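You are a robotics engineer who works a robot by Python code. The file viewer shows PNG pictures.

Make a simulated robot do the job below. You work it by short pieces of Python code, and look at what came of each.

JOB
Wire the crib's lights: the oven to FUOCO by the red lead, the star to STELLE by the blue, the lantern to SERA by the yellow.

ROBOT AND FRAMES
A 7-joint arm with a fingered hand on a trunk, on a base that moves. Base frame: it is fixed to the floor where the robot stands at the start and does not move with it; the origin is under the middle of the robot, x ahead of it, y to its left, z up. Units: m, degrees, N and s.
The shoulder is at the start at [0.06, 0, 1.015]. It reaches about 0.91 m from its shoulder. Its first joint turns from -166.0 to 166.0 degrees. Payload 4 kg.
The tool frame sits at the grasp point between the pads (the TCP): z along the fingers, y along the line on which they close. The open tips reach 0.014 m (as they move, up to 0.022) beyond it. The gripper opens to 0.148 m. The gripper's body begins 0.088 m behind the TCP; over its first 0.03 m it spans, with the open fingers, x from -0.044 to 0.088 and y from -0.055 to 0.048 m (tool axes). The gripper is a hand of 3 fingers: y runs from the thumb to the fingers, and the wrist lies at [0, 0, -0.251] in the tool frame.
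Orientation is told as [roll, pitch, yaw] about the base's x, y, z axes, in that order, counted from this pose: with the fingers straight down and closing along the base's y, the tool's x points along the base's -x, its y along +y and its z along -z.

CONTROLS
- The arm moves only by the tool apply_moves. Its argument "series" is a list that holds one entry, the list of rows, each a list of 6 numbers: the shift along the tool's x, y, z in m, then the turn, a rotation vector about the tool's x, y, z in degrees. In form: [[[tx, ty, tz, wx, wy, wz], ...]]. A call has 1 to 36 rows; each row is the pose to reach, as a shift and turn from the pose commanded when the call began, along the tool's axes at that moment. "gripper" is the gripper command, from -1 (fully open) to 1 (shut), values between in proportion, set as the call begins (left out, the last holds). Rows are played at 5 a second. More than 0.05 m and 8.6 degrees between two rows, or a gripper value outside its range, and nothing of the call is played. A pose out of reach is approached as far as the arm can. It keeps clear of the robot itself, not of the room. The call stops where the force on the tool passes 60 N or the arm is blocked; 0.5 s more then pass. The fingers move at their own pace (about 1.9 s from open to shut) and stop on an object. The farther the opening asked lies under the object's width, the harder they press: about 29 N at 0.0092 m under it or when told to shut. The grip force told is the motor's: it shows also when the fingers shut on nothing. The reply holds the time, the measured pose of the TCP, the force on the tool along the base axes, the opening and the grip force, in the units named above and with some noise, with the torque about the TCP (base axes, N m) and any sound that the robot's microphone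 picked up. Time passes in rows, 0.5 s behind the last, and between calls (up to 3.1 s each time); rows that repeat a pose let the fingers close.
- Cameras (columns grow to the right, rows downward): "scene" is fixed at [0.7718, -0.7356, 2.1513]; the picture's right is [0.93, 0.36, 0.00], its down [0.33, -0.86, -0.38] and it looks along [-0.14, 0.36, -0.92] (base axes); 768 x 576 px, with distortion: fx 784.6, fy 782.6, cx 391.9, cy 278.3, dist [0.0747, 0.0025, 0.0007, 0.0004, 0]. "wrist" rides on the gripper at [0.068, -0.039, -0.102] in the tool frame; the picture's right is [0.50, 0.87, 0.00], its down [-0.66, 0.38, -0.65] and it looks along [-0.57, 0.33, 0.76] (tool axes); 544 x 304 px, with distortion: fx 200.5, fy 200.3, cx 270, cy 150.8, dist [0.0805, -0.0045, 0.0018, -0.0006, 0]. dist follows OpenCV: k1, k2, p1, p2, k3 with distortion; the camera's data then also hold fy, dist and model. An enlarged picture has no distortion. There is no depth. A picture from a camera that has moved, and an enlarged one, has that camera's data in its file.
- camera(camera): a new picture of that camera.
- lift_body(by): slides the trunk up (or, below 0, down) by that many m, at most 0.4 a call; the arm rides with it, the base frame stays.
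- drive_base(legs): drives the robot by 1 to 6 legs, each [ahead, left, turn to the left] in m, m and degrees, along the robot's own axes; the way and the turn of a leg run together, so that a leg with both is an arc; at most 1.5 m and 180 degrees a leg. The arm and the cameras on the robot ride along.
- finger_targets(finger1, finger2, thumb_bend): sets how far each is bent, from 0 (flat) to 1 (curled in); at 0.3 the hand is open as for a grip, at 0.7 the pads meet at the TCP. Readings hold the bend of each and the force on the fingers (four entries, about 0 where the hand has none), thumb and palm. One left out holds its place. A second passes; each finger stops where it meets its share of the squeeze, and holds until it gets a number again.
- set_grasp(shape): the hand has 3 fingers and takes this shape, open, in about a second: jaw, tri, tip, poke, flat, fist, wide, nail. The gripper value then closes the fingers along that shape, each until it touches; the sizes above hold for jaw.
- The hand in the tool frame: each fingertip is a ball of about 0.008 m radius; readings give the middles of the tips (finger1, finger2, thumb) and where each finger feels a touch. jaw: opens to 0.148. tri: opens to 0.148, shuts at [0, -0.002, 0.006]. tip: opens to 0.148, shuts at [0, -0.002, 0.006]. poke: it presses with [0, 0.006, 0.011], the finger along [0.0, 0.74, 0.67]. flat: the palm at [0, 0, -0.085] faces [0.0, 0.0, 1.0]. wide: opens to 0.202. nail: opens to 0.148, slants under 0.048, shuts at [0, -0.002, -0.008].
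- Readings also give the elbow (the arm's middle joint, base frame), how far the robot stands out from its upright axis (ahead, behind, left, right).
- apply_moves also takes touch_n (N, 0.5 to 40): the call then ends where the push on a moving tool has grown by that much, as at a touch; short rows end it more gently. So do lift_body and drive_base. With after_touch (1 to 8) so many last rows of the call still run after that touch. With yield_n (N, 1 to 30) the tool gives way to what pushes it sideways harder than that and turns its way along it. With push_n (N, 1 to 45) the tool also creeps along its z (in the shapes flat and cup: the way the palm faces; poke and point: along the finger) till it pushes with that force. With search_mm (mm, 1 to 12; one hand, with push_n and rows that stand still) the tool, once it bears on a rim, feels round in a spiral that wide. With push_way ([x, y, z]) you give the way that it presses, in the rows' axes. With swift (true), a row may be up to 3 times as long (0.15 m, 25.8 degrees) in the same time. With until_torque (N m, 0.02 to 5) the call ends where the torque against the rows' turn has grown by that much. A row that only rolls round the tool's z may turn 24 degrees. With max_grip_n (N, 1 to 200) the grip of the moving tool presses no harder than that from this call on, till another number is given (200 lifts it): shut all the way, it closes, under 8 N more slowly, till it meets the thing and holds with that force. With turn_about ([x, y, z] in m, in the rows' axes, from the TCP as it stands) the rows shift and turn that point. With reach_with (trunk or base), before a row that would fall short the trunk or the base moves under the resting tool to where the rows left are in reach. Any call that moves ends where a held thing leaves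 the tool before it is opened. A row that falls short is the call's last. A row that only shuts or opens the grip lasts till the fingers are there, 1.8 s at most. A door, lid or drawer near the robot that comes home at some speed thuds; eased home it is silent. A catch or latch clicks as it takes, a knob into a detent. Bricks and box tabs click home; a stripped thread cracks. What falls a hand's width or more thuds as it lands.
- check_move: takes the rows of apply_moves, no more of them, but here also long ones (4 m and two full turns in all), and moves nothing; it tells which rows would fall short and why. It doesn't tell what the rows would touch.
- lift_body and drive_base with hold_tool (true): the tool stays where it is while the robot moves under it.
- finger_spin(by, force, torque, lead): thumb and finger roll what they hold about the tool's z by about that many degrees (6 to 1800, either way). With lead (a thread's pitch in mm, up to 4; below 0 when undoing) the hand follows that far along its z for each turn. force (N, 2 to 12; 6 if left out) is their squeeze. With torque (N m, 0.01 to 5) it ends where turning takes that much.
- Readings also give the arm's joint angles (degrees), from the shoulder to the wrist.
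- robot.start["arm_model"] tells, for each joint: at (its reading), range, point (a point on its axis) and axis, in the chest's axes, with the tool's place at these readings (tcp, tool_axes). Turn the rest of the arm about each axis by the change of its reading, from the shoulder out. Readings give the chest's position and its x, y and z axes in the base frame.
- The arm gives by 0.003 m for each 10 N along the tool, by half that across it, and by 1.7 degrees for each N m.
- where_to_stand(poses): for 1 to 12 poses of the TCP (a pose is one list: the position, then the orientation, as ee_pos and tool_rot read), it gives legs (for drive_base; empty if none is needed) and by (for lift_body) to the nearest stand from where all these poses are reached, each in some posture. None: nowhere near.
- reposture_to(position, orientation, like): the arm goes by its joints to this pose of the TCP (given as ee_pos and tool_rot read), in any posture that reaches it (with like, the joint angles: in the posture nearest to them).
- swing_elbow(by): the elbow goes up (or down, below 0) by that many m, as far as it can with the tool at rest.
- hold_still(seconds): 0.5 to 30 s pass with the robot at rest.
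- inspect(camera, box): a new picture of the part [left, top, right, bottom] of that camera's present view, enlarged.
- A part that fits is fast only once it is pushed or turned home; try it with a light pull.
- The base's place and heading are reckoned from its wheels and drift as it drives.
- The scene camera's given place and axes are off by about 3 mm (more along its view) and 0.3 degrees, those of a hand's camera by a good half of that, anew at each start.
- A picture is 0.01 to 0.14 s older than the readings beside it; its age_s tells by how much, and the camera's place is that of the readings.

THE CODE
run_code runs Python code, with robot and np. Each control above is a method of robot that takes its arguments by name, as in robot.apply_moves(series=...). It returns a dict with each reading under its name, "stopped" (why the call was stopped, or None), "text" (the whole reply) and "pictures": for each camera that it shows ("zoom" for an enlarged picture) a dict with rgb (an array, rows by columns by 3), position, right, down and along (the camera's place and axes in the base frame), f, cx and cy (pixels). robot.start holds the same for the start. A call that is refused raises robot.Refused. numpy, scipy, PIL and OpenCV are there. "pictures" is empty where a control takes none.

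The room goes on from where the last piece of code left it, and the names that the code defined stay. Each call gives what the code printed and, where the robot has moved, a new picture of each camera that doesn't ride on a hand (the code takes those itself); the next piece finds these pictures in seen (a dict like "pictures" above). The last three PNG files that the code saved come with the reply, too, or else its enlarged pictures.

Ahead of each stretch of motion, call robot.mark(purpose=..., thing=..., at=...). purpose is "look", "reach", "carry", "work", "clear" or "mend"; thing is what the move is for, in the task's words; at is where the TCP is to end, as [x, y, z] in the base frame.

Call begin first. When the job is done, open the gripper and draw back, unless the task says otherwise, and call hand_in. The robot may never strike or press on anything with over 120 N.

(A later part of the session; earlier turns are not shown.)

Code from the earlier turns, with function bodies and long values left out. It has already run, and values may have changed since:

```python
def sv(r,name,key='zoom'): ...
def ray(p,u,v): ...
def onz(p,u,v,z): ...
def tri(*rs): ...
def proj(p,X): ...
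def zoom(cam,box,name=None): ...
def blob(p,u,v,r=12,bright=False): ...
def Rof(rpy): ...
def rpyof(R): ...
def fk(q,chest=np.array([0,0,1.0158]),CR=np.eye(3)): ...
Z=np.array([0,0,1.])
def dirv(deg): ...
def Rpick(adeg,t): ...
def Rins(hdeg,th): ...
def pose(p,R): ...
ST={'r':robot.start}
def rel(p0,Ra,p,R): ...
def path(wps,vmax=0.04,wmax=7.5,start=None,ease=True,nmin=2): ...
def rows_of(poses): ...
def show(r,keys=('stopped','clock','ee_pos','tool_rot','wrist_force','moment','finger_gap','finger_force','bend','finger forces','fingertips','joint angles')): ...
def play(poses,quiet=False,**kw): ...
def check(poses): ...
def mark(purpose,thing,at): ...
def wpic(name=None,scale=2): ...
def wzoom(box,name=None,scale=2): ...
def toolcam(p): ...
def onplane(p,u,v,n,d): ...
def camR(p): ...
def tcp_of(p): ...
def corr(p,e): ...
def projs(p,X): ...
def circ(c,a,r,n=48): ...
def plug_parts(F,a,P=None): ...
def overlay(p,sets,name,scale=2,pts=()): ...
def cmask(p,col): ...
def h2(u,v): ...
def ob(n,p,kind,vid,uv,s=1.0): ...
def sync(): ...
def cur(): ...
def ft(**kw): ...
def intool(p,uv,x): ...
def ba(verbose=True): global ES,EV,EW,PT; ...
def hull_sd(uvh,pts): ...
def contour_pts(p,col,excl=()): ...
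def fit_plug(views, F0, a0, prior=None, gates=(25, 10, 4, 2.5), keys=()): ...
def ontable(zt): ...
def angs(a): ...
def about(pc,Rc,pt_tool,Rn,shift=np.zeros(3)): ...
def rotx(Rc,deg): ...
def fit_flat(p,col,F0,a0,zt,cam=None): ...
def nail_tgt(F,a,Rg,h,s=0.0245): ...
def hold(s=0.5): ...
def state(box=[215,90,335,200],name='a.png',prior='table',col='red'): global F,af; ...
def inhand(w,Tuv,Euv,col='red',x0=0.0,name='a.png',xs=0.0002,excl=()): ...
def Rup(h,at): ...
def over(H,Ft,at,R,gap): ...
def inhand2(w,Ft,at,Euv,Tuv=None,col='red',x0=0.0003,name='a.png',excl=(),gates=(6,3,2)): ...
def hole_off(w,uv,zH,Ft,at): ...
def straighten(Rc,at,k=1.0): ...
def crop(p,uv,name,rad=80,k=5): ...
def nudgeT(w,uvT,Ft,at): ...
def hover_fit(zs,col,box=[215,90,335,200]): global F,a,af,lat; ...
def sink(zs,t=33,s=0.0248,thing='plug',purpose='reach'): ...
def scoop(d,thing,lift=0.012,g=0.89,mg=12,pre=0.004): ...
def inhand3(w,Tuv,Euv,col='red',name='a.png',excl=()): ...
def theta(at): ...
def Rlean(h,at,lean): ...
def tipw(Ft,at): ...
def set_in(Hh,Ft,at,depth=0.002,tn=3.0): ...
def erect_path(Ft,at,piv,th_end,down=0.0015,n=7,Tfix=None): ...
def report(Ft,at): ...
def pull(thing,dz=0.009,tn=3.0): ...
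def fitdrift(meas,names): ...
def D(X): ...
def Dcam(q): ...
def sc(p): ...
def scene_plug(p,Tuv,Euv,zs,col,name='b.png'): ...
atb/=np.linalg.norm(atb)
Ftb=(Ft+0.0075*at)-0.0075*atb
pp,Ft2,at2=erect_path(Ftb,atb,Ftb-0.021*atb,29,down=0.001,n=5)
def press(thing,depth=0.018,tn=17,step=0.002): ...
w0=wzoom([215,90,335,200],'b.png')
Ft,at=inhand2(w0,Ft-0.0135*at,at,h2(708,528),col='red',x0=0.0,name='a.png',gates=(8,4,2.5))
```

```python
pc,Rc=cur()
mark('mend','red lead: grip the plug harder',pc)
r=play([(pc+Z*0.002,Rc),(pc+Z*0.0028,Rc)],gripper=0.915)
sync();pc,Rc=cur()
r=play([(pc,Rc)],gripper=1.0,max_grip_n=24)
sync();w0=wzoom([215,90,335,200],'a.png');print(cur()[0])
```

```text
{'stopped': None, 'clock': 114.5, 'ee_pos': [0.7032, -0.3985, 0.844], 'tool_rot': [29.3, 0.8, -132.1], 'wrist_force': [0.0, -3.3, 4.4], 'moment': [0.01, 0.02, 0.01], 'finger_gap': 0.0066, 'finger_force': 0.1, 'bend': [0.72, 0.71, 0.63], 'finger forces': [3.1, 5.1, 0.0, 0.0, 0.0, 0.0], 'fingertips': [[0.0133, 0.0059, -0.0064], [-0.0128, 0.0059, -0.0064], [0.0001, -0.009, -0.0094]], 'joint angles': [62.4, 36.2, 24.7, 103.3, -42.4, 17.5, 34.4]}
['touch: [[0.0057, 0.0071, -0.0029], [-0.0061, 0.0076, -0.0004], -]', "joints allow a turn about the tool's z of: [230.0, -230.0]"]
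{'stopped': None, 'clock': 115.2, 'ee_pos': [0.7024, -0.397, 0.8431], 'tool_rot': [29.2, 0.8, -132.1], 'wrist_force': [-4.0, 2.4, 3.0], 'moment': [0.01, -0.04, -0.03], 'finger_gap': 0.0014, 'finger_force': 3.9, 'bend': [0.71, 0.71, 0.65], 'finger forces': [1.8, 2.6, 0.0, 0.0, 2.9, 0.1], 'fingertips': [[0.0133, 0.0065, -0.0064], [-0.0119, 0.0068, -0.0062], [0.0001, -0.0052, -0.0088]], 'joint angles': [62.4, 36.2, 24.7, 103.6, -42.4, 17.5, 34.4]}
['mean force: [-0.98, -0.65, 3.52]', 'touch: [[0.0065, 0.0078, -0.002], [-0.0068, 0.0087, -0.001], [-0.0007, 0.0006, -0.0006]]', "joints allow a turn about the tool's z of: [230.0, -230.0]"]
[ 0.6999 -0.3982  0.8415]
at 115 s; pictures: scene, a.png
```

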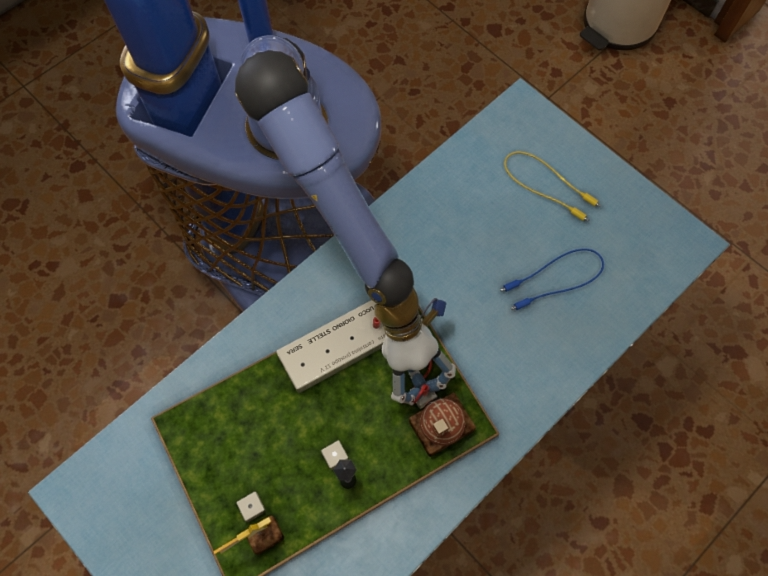

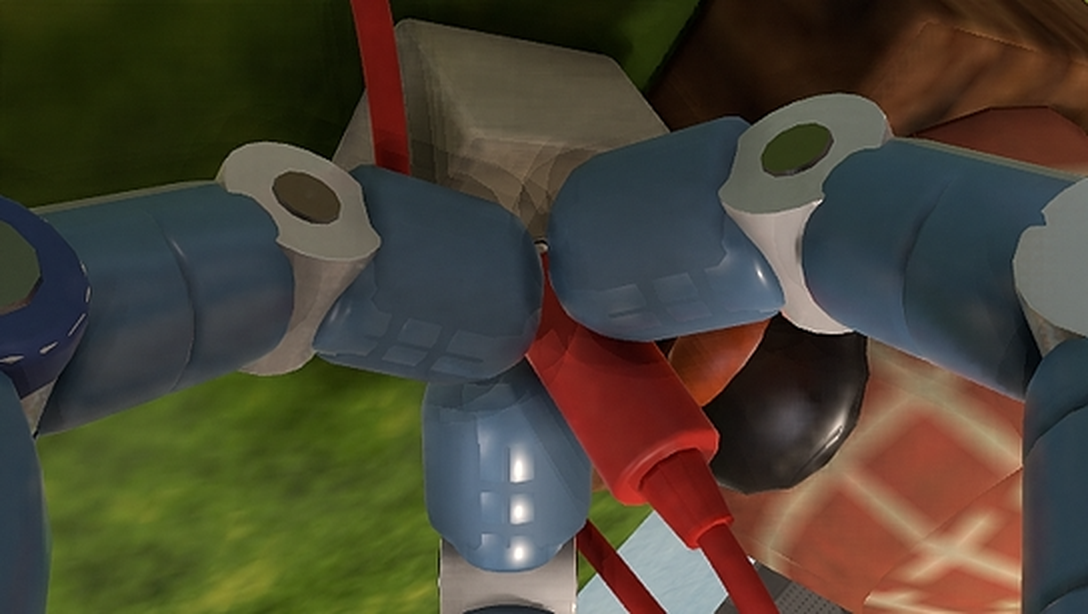

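```python
r=hold(0.8);sync();w0=wzoom([215,90,335,200],'a.png');print(cur()[0])
```

```text
{'stopped': None, 'clock': 116.0, 'ee_pos': [0.7017, -0.3977, 0.8429], 'tool_rot': [28.9, 0.7, -131.9], 'wrist_force': [-3.9, 2.7, 1.1], 'moment': [-0.01, -0.06, -0.02], 'finger_gap': 0.0001, 'finger_force': 7.4, 'bend': [0.74, 0.74, 0.84], 'finger forces': [0.1, 0.1, 0.0, 0.1, 0.0, 0.0], 'fingertips': [[0.0097, 0.0023, -0.0103], [-0.0095, 0.0028, -0.0099], [-0.0005, -0.001, -0.0113]], 'joint angles': [62.7, 36.3, 25.1, 103.6, -42.3, 17.7, 33.9]}
['mean force: [-3.56, 1.58, 1.87]']
[ 0.6999 -0.3986  0.8419]
at 116 s; pictures: scene, a.png
```

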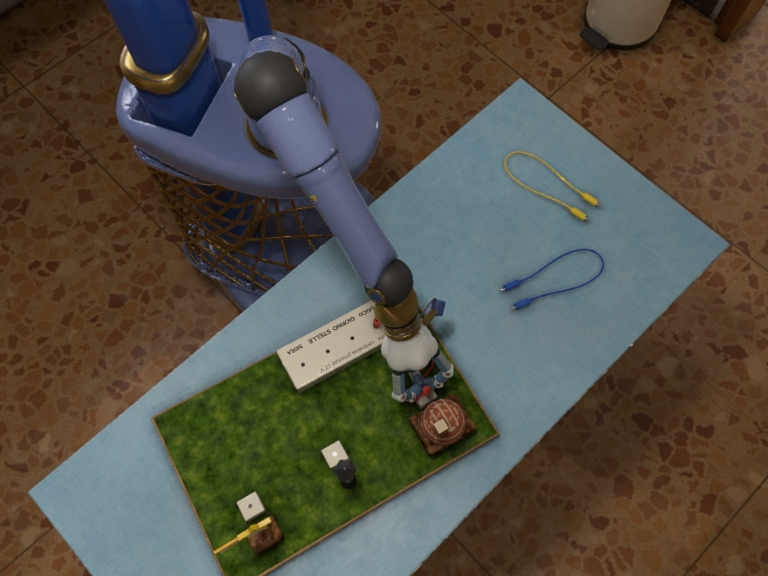

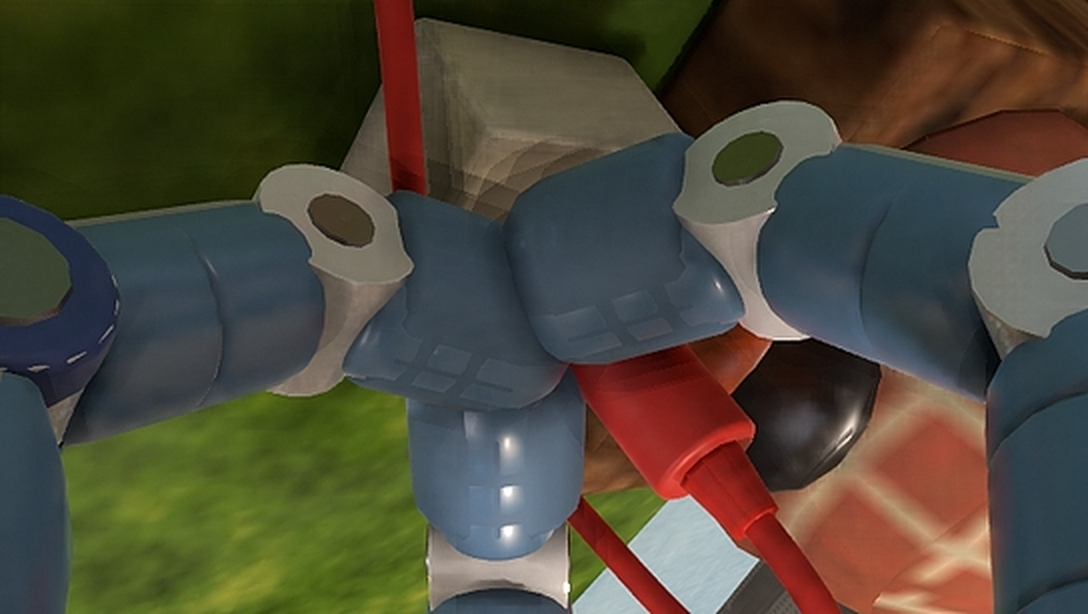

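```python
print(ST['r']['text'])
sz=zoom('scene',[395,370,455,415],'b.png')
q=corr(toolcam(w0),EW)
Ft,at=inhand2(w0,Ft+np.array([0,0.003,0.001]),np.array([0,-0.68,0.73]),h2(760,525),col='red',x0=0.0,name='a.png',gates=(10,4,2.5))
report(Ft,at)
```

```text
clock: 116.0
ee_pos: [0.7017, -0.3977, 0.8429]
tool_rot: [28.9, 0.7, -131.9]
wrist_force: [-3.9, 2.7, 1.1]
mean force: [-3.56, 1.58, 1.87]
moment: [-0.01, -0.06, -0.02]
finger_gap: 0.0001
finger_force: 7.4
shape: nail
bend: [0.74, 0.74, 0.84]
finger forces: [0.1, 0.1, 0.0, 0.1, 0.0, 0.0]
fingertips: [[0.0097, 0.0023, -0.0103], [-0.0095, 0.0028, -0.0099], [-0.0005, -0.001, -0.0113]]
joint angles: [62.7, 36.3, 25.1, 103.6, -42.3, 17.7, 33.9]
elbow: [0.3923, -0.1931, 1.2644]
trunk travel left (down, up): [-0.451, 0.139]
robot x, y, heading: [0.2116, 0.003, -0.2]
stands out: [0.535, 0.324, 0.314, 0.449]
chest position: [0.2136, 0.0013, 1.0163]
chest axes: [[1.0, -0.0019, 0.0004], [0.0019, 1.0, -0.0002], [-0.0004, 0.0002, 1.0]]
fit [0.0007 0.0073 0.0042] [-0.0273 -0.6235  0.7814] [(134, 1.11)] theta 38.58743821885974 side -1.5628657023041383
F [ 0.7067 -0.4037  0.8417] T [ 0.7057 -0.403   0.8344] axis [-0.1347  0.1027 -0.9855]
touch []
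tip [(0.0084, 0.0088, 0.013), (0.0079, -0.0104, 0.0123), (0.0069, -0.0014, 0.0162)]
at 116 s; pictures: b.png, a.png
```

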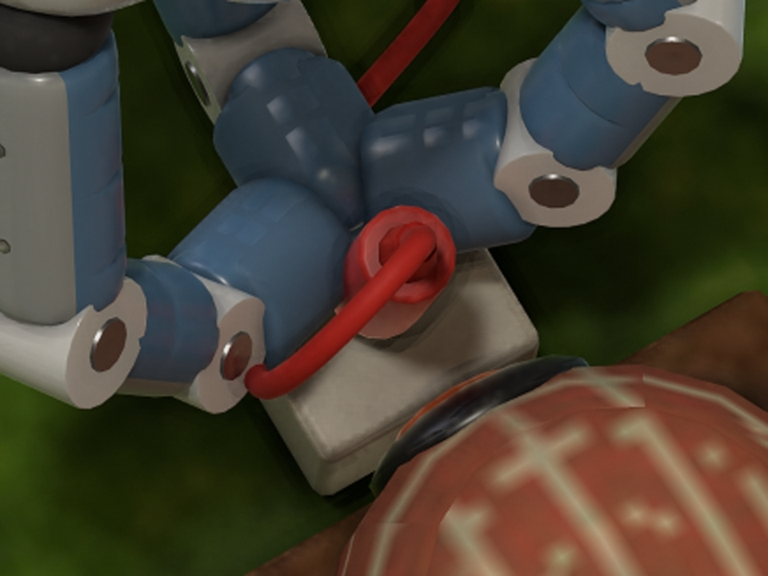

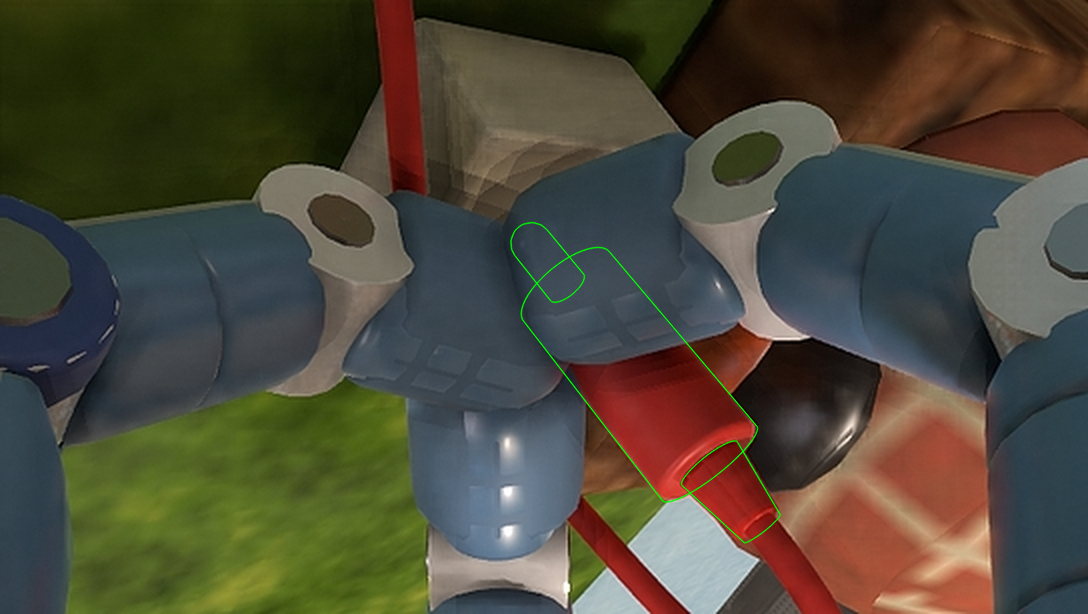

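```python
pc,Rc=cur();hv=dirv(138);Fw=pc+Rc@Ft;aw=Rc@at
C=Fw-0.021*aw+0.0015*hv;Rn=Rpick(138,-12);CT=np.array([0,0,-0.008]);tgt=C-Rn@CT
pp=[(pc+0.0015*hv+Z*0.002,Rc),(pc+0.002*hv+Z*0.005,Rpick(138,-27))]
pp+=path([(pc+0.0*hv+Z*0.011,Rpick(138,-20)),(tgt,Rn)],vmax=0.005,wmax=5,start=pp[-1],ease=False)
for p,R_ in pp:print(np.round(p-pc,4),rpyof(R_))
mark('mend','red lead: regrip the plug higher',tgt)
r=play(pp,gripper=0.6,touch_n=6)
sync();w0=wzoom([215,90,335,200],'a.png');print(cur()[0]);sz=zoom('scene',[395,370,455,415],'b.png')
```

```text
[-0.0011  0.001   0.002 ] [  28.858     0.8295 -131.7249]
[-0.0015  0.0013  0.005 ] [  27.    0. -132.]
[-0.0007  0.0006  0.0098] [  22.05    0.   -132.  ]
[ 0.0018 -0.0014  0.0119] [  17.1173    0.     -132.    ]
[ 0.0057 -0.0044  0.0126] [  13.9058    0.     -132.    ]
[ 0.0097 -0.0074  0.0127] [  12.    0. -132.]
{'stopped': None, 'clock': 117.7, 'ee_pos': [0.714, -0.4058, 0.8551], 'tool_rot': [12.0, 0.0, -132.1], 'wrist_force': [-0.3, -0.2, 0.0], 'moment': [-0.01, 0.03, -0.02], 'finger_gap': 0.0308, 'finger_force': 0.0, 'bend': [0.67, 0.67, 0.55], 'finger forces': [0.0, 0.0, 0.0, 0.0, 0.0, 0.0], 'fingertips': [[0.0196, 0.0105, -0.0079], [-0.0201, 0.0111, -0.009], [0.0002, -0.0231, -0.0077]], 'joint angles': [63.5, 46.8, 33.9, 79.6, -32.0, 50.5, 19.6]}
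["joints allow a turn about the tool's z of: [200.0, -210.0]"]
[ 0.7121 -0.4075  0.8535]
at 118 s; pictures: scene, a.png, b.png
```

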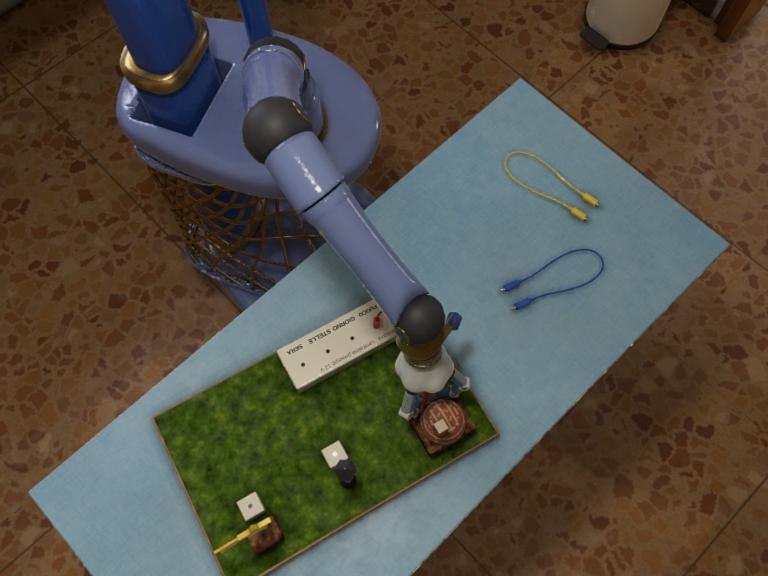

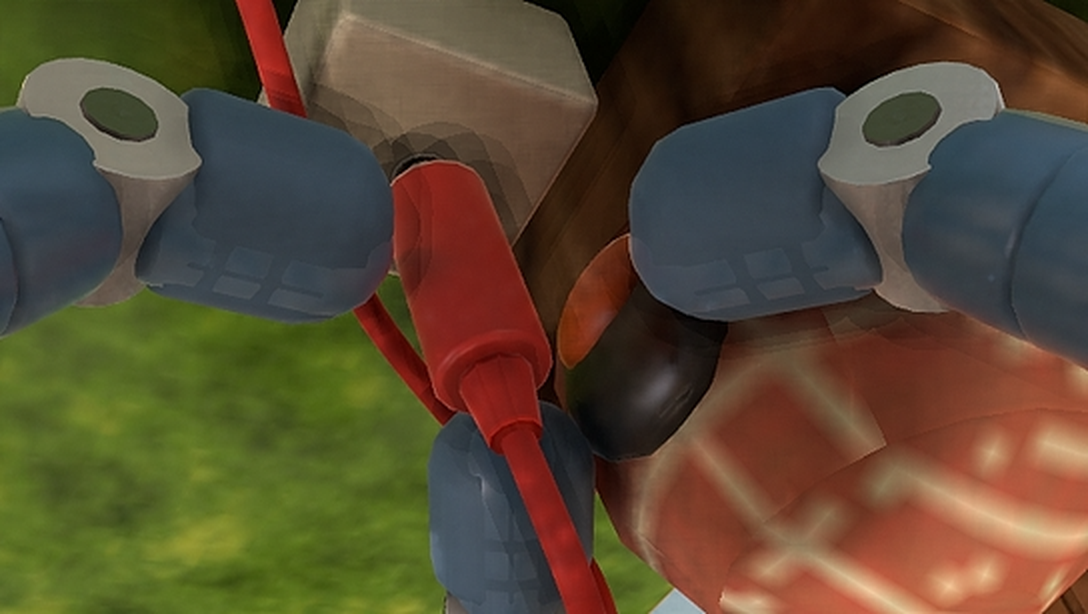

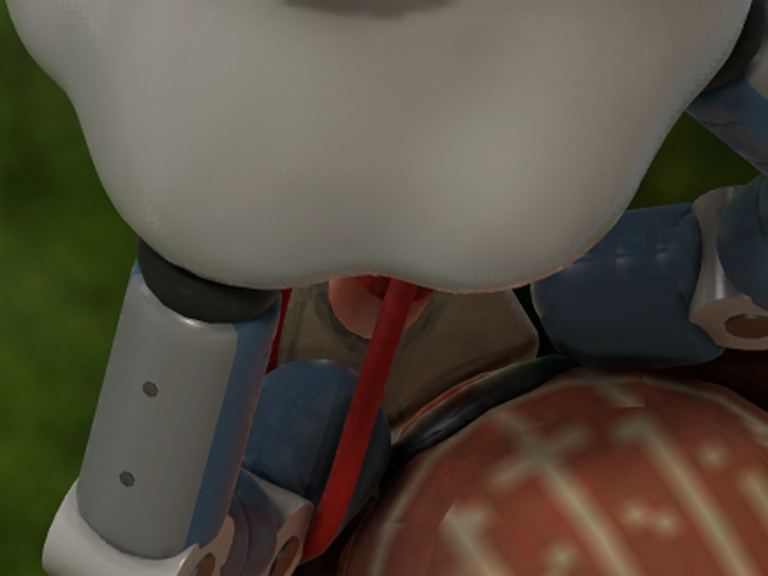

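```python
pc,Rc=cur();q=corr(w0,EW);P=contour_pts(w0,'red')
wz=wzoom([225,95,285,140],'b.png')
Fw2,aw2,e=fit_plug([(q,P)],np.array([0.7055,-0.4045,0.8405]),np.array([0,0,-1.]),gates=(12,5,2.5,2),keys=[(q,'E',h2(515,432),0.7)])
print(Fw2,aw2,e,'tool',Rc.T@(Fw2-0.021*aw2-pc),Rc.T@aw2)
overlay(q,plug_parts(Fw2,aw2),'a.png',pts=[pc+Rc@np.array(t) for t in ST['r']['fingertips']])
for z in (0.8355,0.8368):
    print(onz(q,*h2(347,18),z),onz(q,*h2(598,103),z),onz(q,*h2(421,180),z))
```

```text
[ 0.7061 -0.4023  0.8427] [-0.0851 -0.0128 -0.9963] [(135, 0.58)] tool [ 0.0012 -0.0046 -0.0113] [-0.0675 -0.2613  0.9629]
[ 0.7034 -0.3798  0.8355] [ 0.728  -0.3996  0.8355] [ 0.7051 -0.4034  0.8355]
[ 0.7035 -0.3791  0.8368] [ 0.7279 -0.3986  0.8368] [ 0.7052 -0.4024  0.8368]
at 118 s; pictures: b.png, a.png
```

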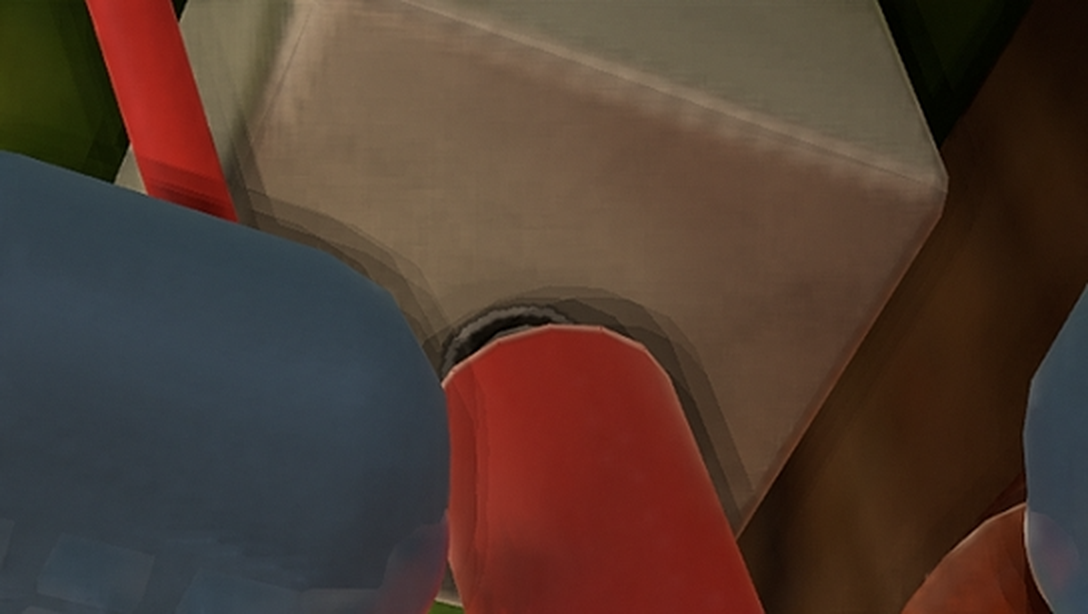

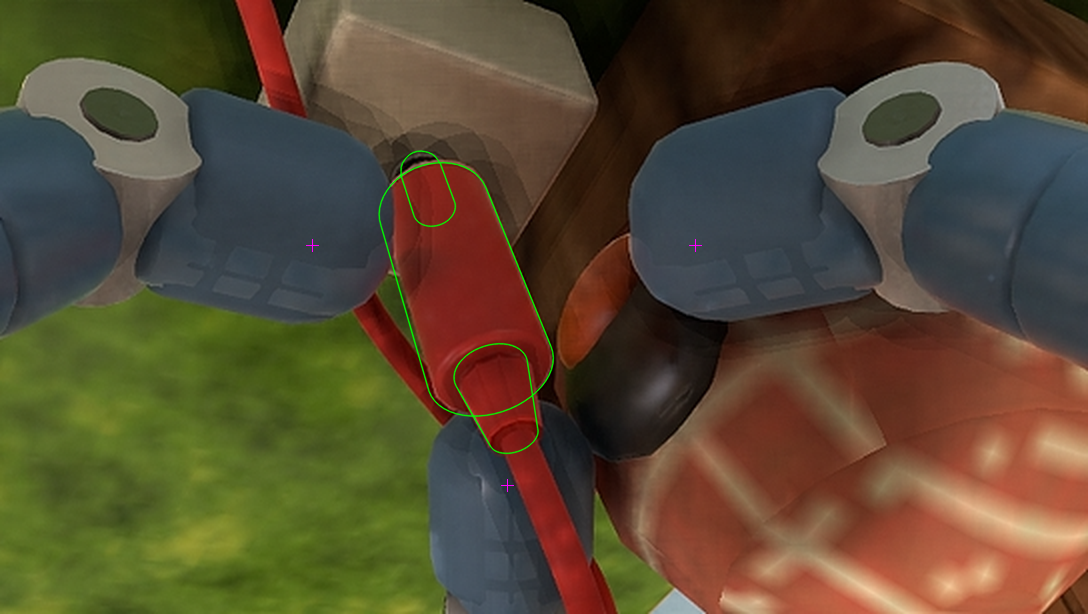

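```python
tgt=pc+Rc@np.array([0.0001,-0.0039,-0.0012])
mark('mend','red lead: regrip the plug higher',tgt)
r=play([(tgt,Rc)],quiet=True);sync();pc,Rc=cur()
r=play([(pc,Rc)]*4,gripper=1.0,max_grip_n=22)
sync();w0=wzoom([215,90,335,200],'a.png');print(cur()[0])
```

```text
{'stopped': None, 'clock': 121.2, 'ee_pos': [0.7076, -0.4029, 0.855], 'tool_rot': [11.8, -0.1, -132.2], 'wrist_force': [-3.5, 3.1, -0.5], 'moment': [0.06, 0.08, 0.0], 'finger_gap': 0.009, 'finger_force': 21.0, 'bend': [0.74, 0.73, 0.6], 'finger forces': [16.0, 19.3, 0.1, 0.0, 21.9, 0.0], 'fingertips': [[0.0087, 0.0045, -0.009], [-0.0108, 0.0055, -0.0085], [0.0003, -0.0143, -0.0075]], 'joint angles': [63.9, 46.0, 33.9, 81.0, -31.9, 50.1, 19.8]}
['mean force: [-1.49, 1.12, 0.32]', 'touch: [[0.0049, 0.0024, -0.0099], [-0.0056, 0.0018, -0.0072], [-0.0009, -0.0089, -0.0014]]', "joints allow a turn about the tool's z of: [210.0, -210.0]"]
[ 0.7089 -0.4034  0.8556]
at 121 s; pictures: scene, a.png
```

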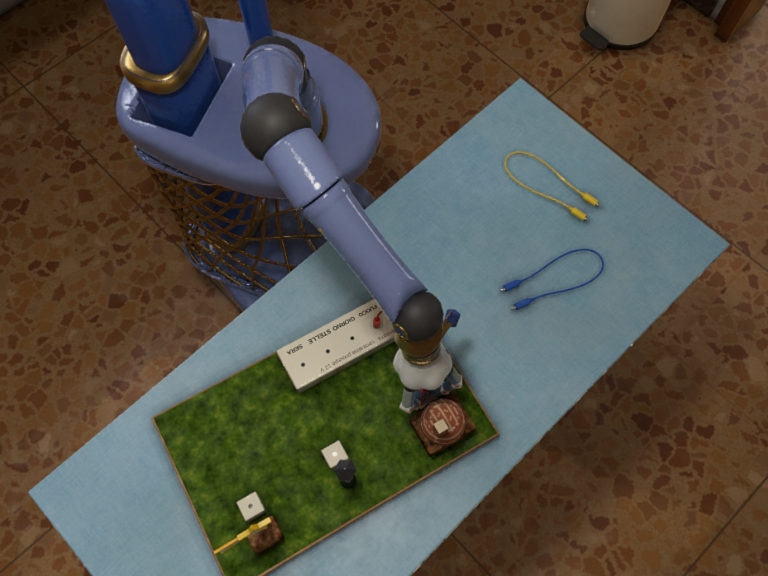

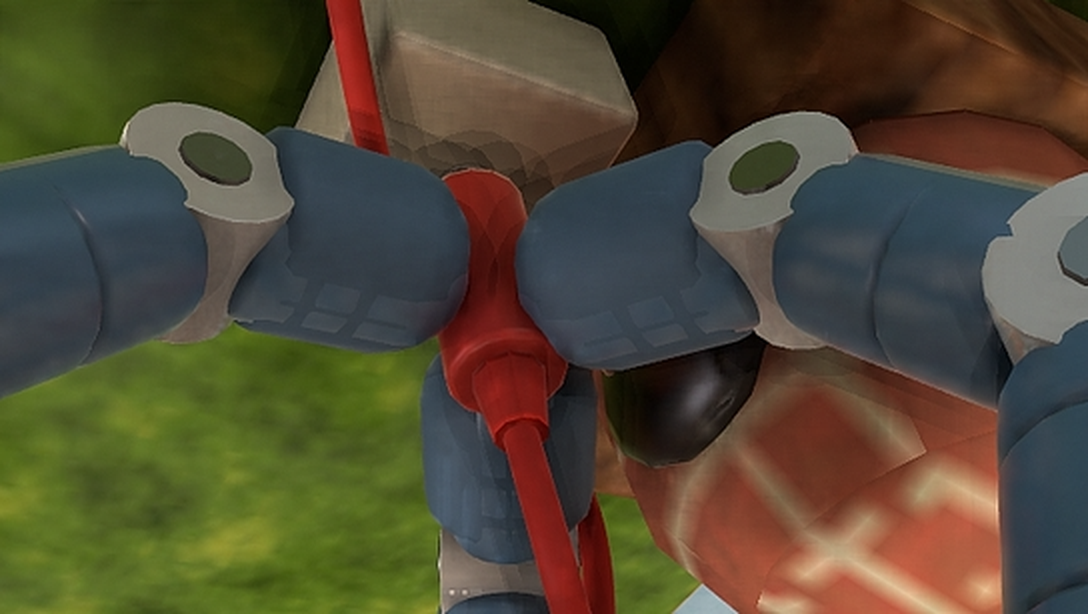

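```python
pc,Rc=cur()
Ft,at=inhand2(w0,np.array([0,-0.004,0.011]),np.array([0,-0.1,0.995]),h2(522,430),col='red',x0=-0.0005,name='a.png',gates=(10,4,2.5))
report(Ft,at)
q=corr(w0,EW)
Fw2,aw2,e=fit_plug([(q,contour_pts(w0,'red'))],pc+Rc@Ft,Rc@at,gates=(4,2.5,2),keys=[(q,'E',h2(522,430),0.7)]);print(Fw2,aw2,e)
for z in (0.8368,):
    print(onz(q,*h2(397,32),z),onz(q,*h2(637,118),z))
```

```text
fit [-0.0013 -0.0049  0.0129] [-0.0278 -0.1913  0.9811] [(120, 1.13)] theta 11.03146957783238 side -1.5914613609816903
F [ 0.7064 -0.4029  0.842 ] T [ 0.7063 -0.4031  0.8345] axis [-0.0099 -0.0311 -0.9995]
touch [(0.0239, 0.0055, -0.0029), (0.0209, -0.0049, -0.0028), (0.0133, 0.0, 0.0066)]
tip [(0.0235, 0.0093, -0.0051), (0.0227, -0.0102, -0.0062), (0.0182, 0.0011, 0.0131)]
[ 0.7063 -0.404   0.8403] [-0.0057  0.0087 -0.9999] [(115, 0.89)]
[ 0.7046 -0.3794  0.8368] [ 0.7292 -0.3997  0.8368]
at 121 s; pictures: a.png
```

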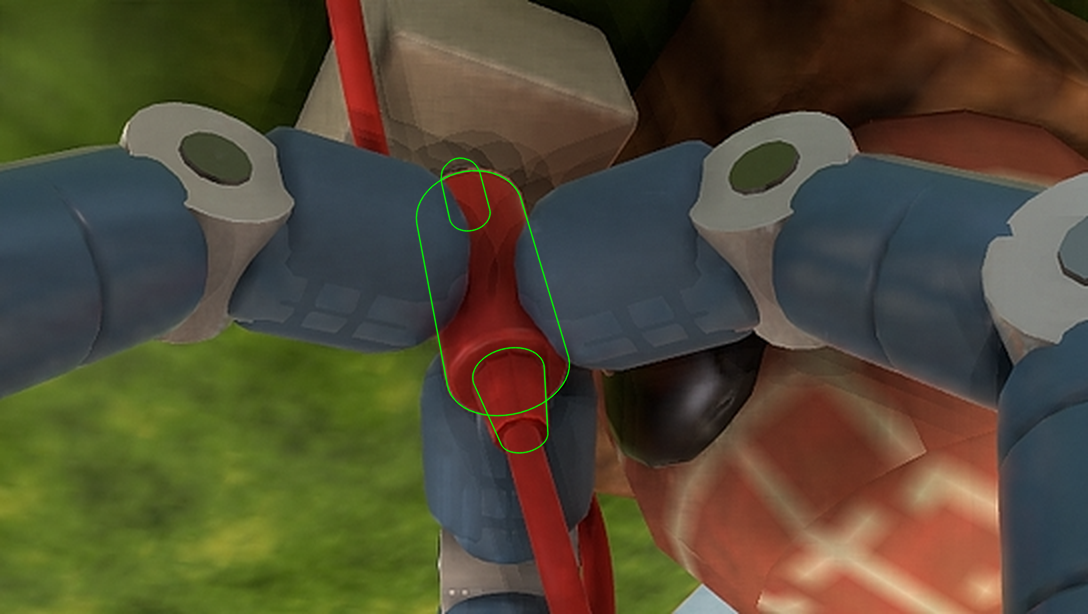

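```python
pc,Rc=cur();G=Ft-0.02*at
pp=[about(pc,Rc,G,rotx(Rc,min(3,k*0.75)),-Z*0.002*k) for k in range(1,9)]
mark('work','red lead: press the plug home in the oven socket',pc-Z*0.006)
r=play(pp,touch_n=22);sync();print('went',cur()[0]-pc)
w0=wzoom([215,90,335,200],'a.png')
```

```text
{'stopped': None, 'clock': 123.2, 'ee_pos': [0.7081, -0.4037, 0.848], 'tool_rot': [9.4, -0.4, -132.3], 'wrist_force': [-3.1, 1.4, 21.1], 'moment': [0.06, 0.13, -0.03], 'finger_gap': 0.0106, 'finger_force': 21.6, 'bend': [0.74, 0.73, 0.6], 'finger forces': [22.5, 26.0, 0.1, 0.0, 25.8, 0.1], 'fingertips': [[0.0093, 0.0053, -0.0101], [-0.0095, 0.007, -0.0092], [-0.0002, -0.0133, -0.0088]], 'joint angles': [62.6, 48.2, 33.3, 77.7, -31.5, 53.4, 19.0]}
['touch: [[0.0052, 0.0018, -0.0067], [-0.0054, 0.0019, -0.0052], [0.0001, -0.0082, -0.0019]]', "joints allow a turn about the tool's z of: [200.0, -210.0]", 'heard: snap']
went [-0.0018 -0.0007 -0.0074]
at 123 s; pictures: scene, a.png
```

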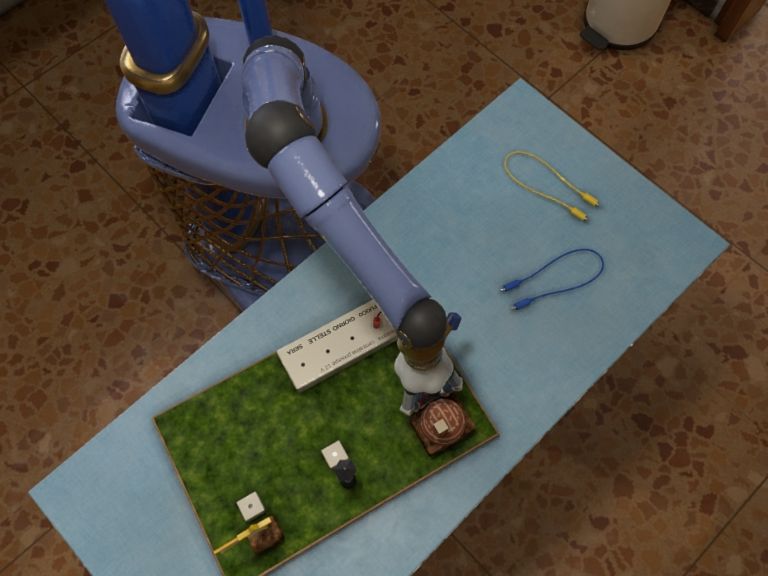

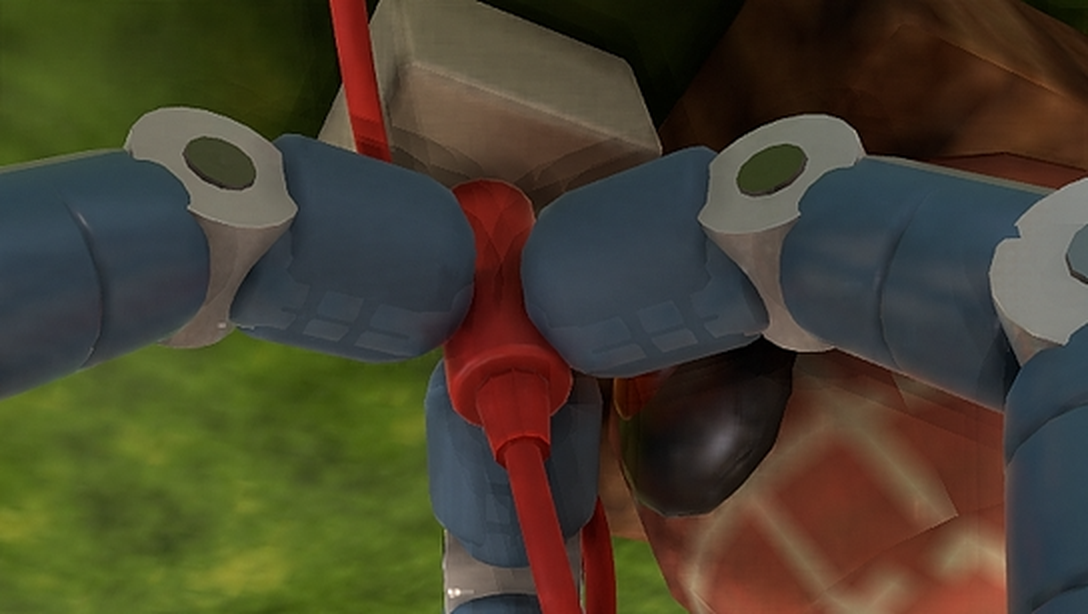

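```python
pc,Rc=cur()
mark('work','red lead: light pull at the oven socket',pc+Z*0.003)
r=play([(pc+Z*z,Rc) for z in (0.004,0.0075,0.0095)]);sync()
fz=r['wrist_force'][2]
pc,Rc=cur();dz=np.clip((fz+3.0)/2000,0.001,0.005);print('dz',dz)
r=play([(pc+Z*dz*0.5,Rc),(pc+Z*dz,Rc)]);sync();print(cur()[0])
w0=wzoom([215,90,335,200],'a.png')
```

```text
{'stopped': None, 'clock': 123.9, 'ee_pos': [0.7076, -0.4037, 0.8484], 'tool_rot': [8.9, -0.4, -132.3], 'wrist_force': [-2.8, -0.4, 1.6], 'moment': [0.07, 0.02, 0.03], 'finger_gap': 0.0099, 'finger_force': 21.9, 'bend': [0.74, 0.73, 0.6], 'finger forces': [17.5, 20.9, 0.0, 0.1, 20.0, 0.1], 'fingertips': [[0.0093, 0.0053, -0.0101], [-0.0095, 0.007, -0.0092], [-0.0002, -0.0133, -0.0088]], 'joint angles': [62.6, 48.0, 33.3, 77.6, -31.1, 54.0, 18.8]}
['touch: [[0.0047, 0.0025, -0.0076], [-0.006, 0.0016, -0.0071], [0.0005, -0.0081, -0.0016]]', "joints allow a turn about the tool's z of: [200.0, -210.0]"]
dz 0.0023
{'stopped': None, 'clock': 124.6, 'ee_pos': [0.7088, -0.4032, 0.8504], 'tool_rot': [8.9, -0.4, -132.3], 'wrist_force': [-3.0, -0.7, 0.2], 'moment': [0.06, 0.04, -0.03], 'finger_gap': 0.0089, 'finger_force': 21.9, 'bend': [0.74, 0.73, 0.6], 'finger forces': [16.3, 19.4, 0.0, 0.1, 18.5, 0.1], 'fingertips': [[0.0093, 0.0053, -0.0101], [-0.0101, 0.0058, -0.008], [-0.0004, -0.0139, -0.0085]], 'joint angles': [62.6, 48.0, 33.3, 77.5, -31.1, 54.1, 18.7]}
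['touch: [[0.0046, 0.0022, -0.0079], [-0.0062, 0.0024, -0.0075], [0.0004, -0.0095, -0.0018]]', "joints allow a turn about the tool's z of: [200.0, -210.0]"]
[ 0.7064 -0.4035  0.849 ]
at 125 s; pictures: scene, a.png
```

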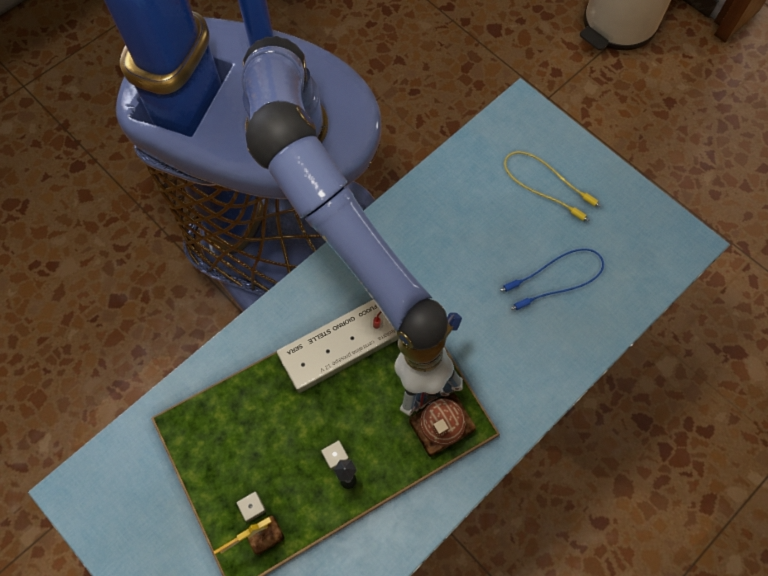

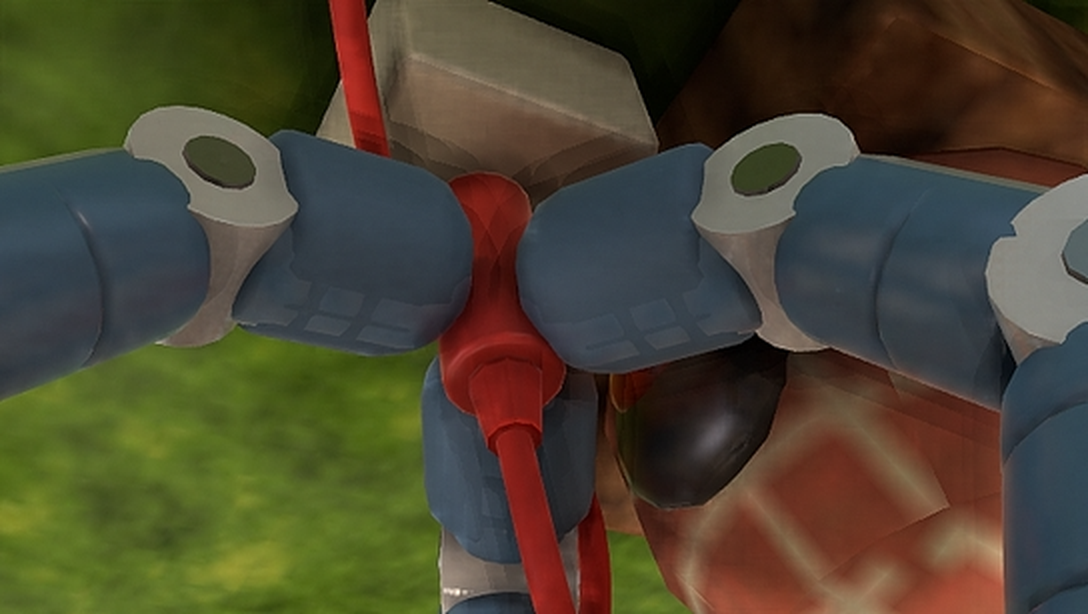

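```python
r=pull('red lead: plug in the oven socket',dz=0.0045,tn=3.0)
w0=wzoom([215,90,335,200],'a.png')
```

```text
{'stopped': "stopped in row 3: the force on the tool changed by as much as was asked; the commanded pose now lies on the row's line, as far along as the tool got", 'clock': 125.9, 'ee_pos': [0.7082, -0.4026, 0.8499], 'tool_rot': [9.0, -0.4, -132.3], 'wrist_force': [-3.4, 0.1, 0.5], 'moment': [0.0, 0.06, -0.01], 'finger_gap': 0.0079, 'finger_force': 22.3, 'bend': [0.74, 0.73, 0.6], 'finger forces': [16.3, 19.5, 0.0, 0.1, 19.0, 0.1], 'fingertips': [[0.0095, 0.0033, -0.0094], [-0.01, 0.0047, -0.0076], [-0.0004, -0.0139, -0.0085]], 'joint angles': [62.6, 47.8, 33.2, 77.6, -31.0, 54.0, 18.7]}
['touch: [[0.0052, 0.0006, -0.008], [-0.006, 0.0011, -0.0063], [0.0008, -0.0092, -0.0028]]', "joints allow a turn about the tool's z of: [200.0, -210.0]", "stopped in row 3: the force on the tool changed by as much as was asked; the commanded pose now lies on the row's line, as far along as the tool got"]
went [-0.0004  0.      0.002 ]
at 126 s; pictures: scene, a.png
```

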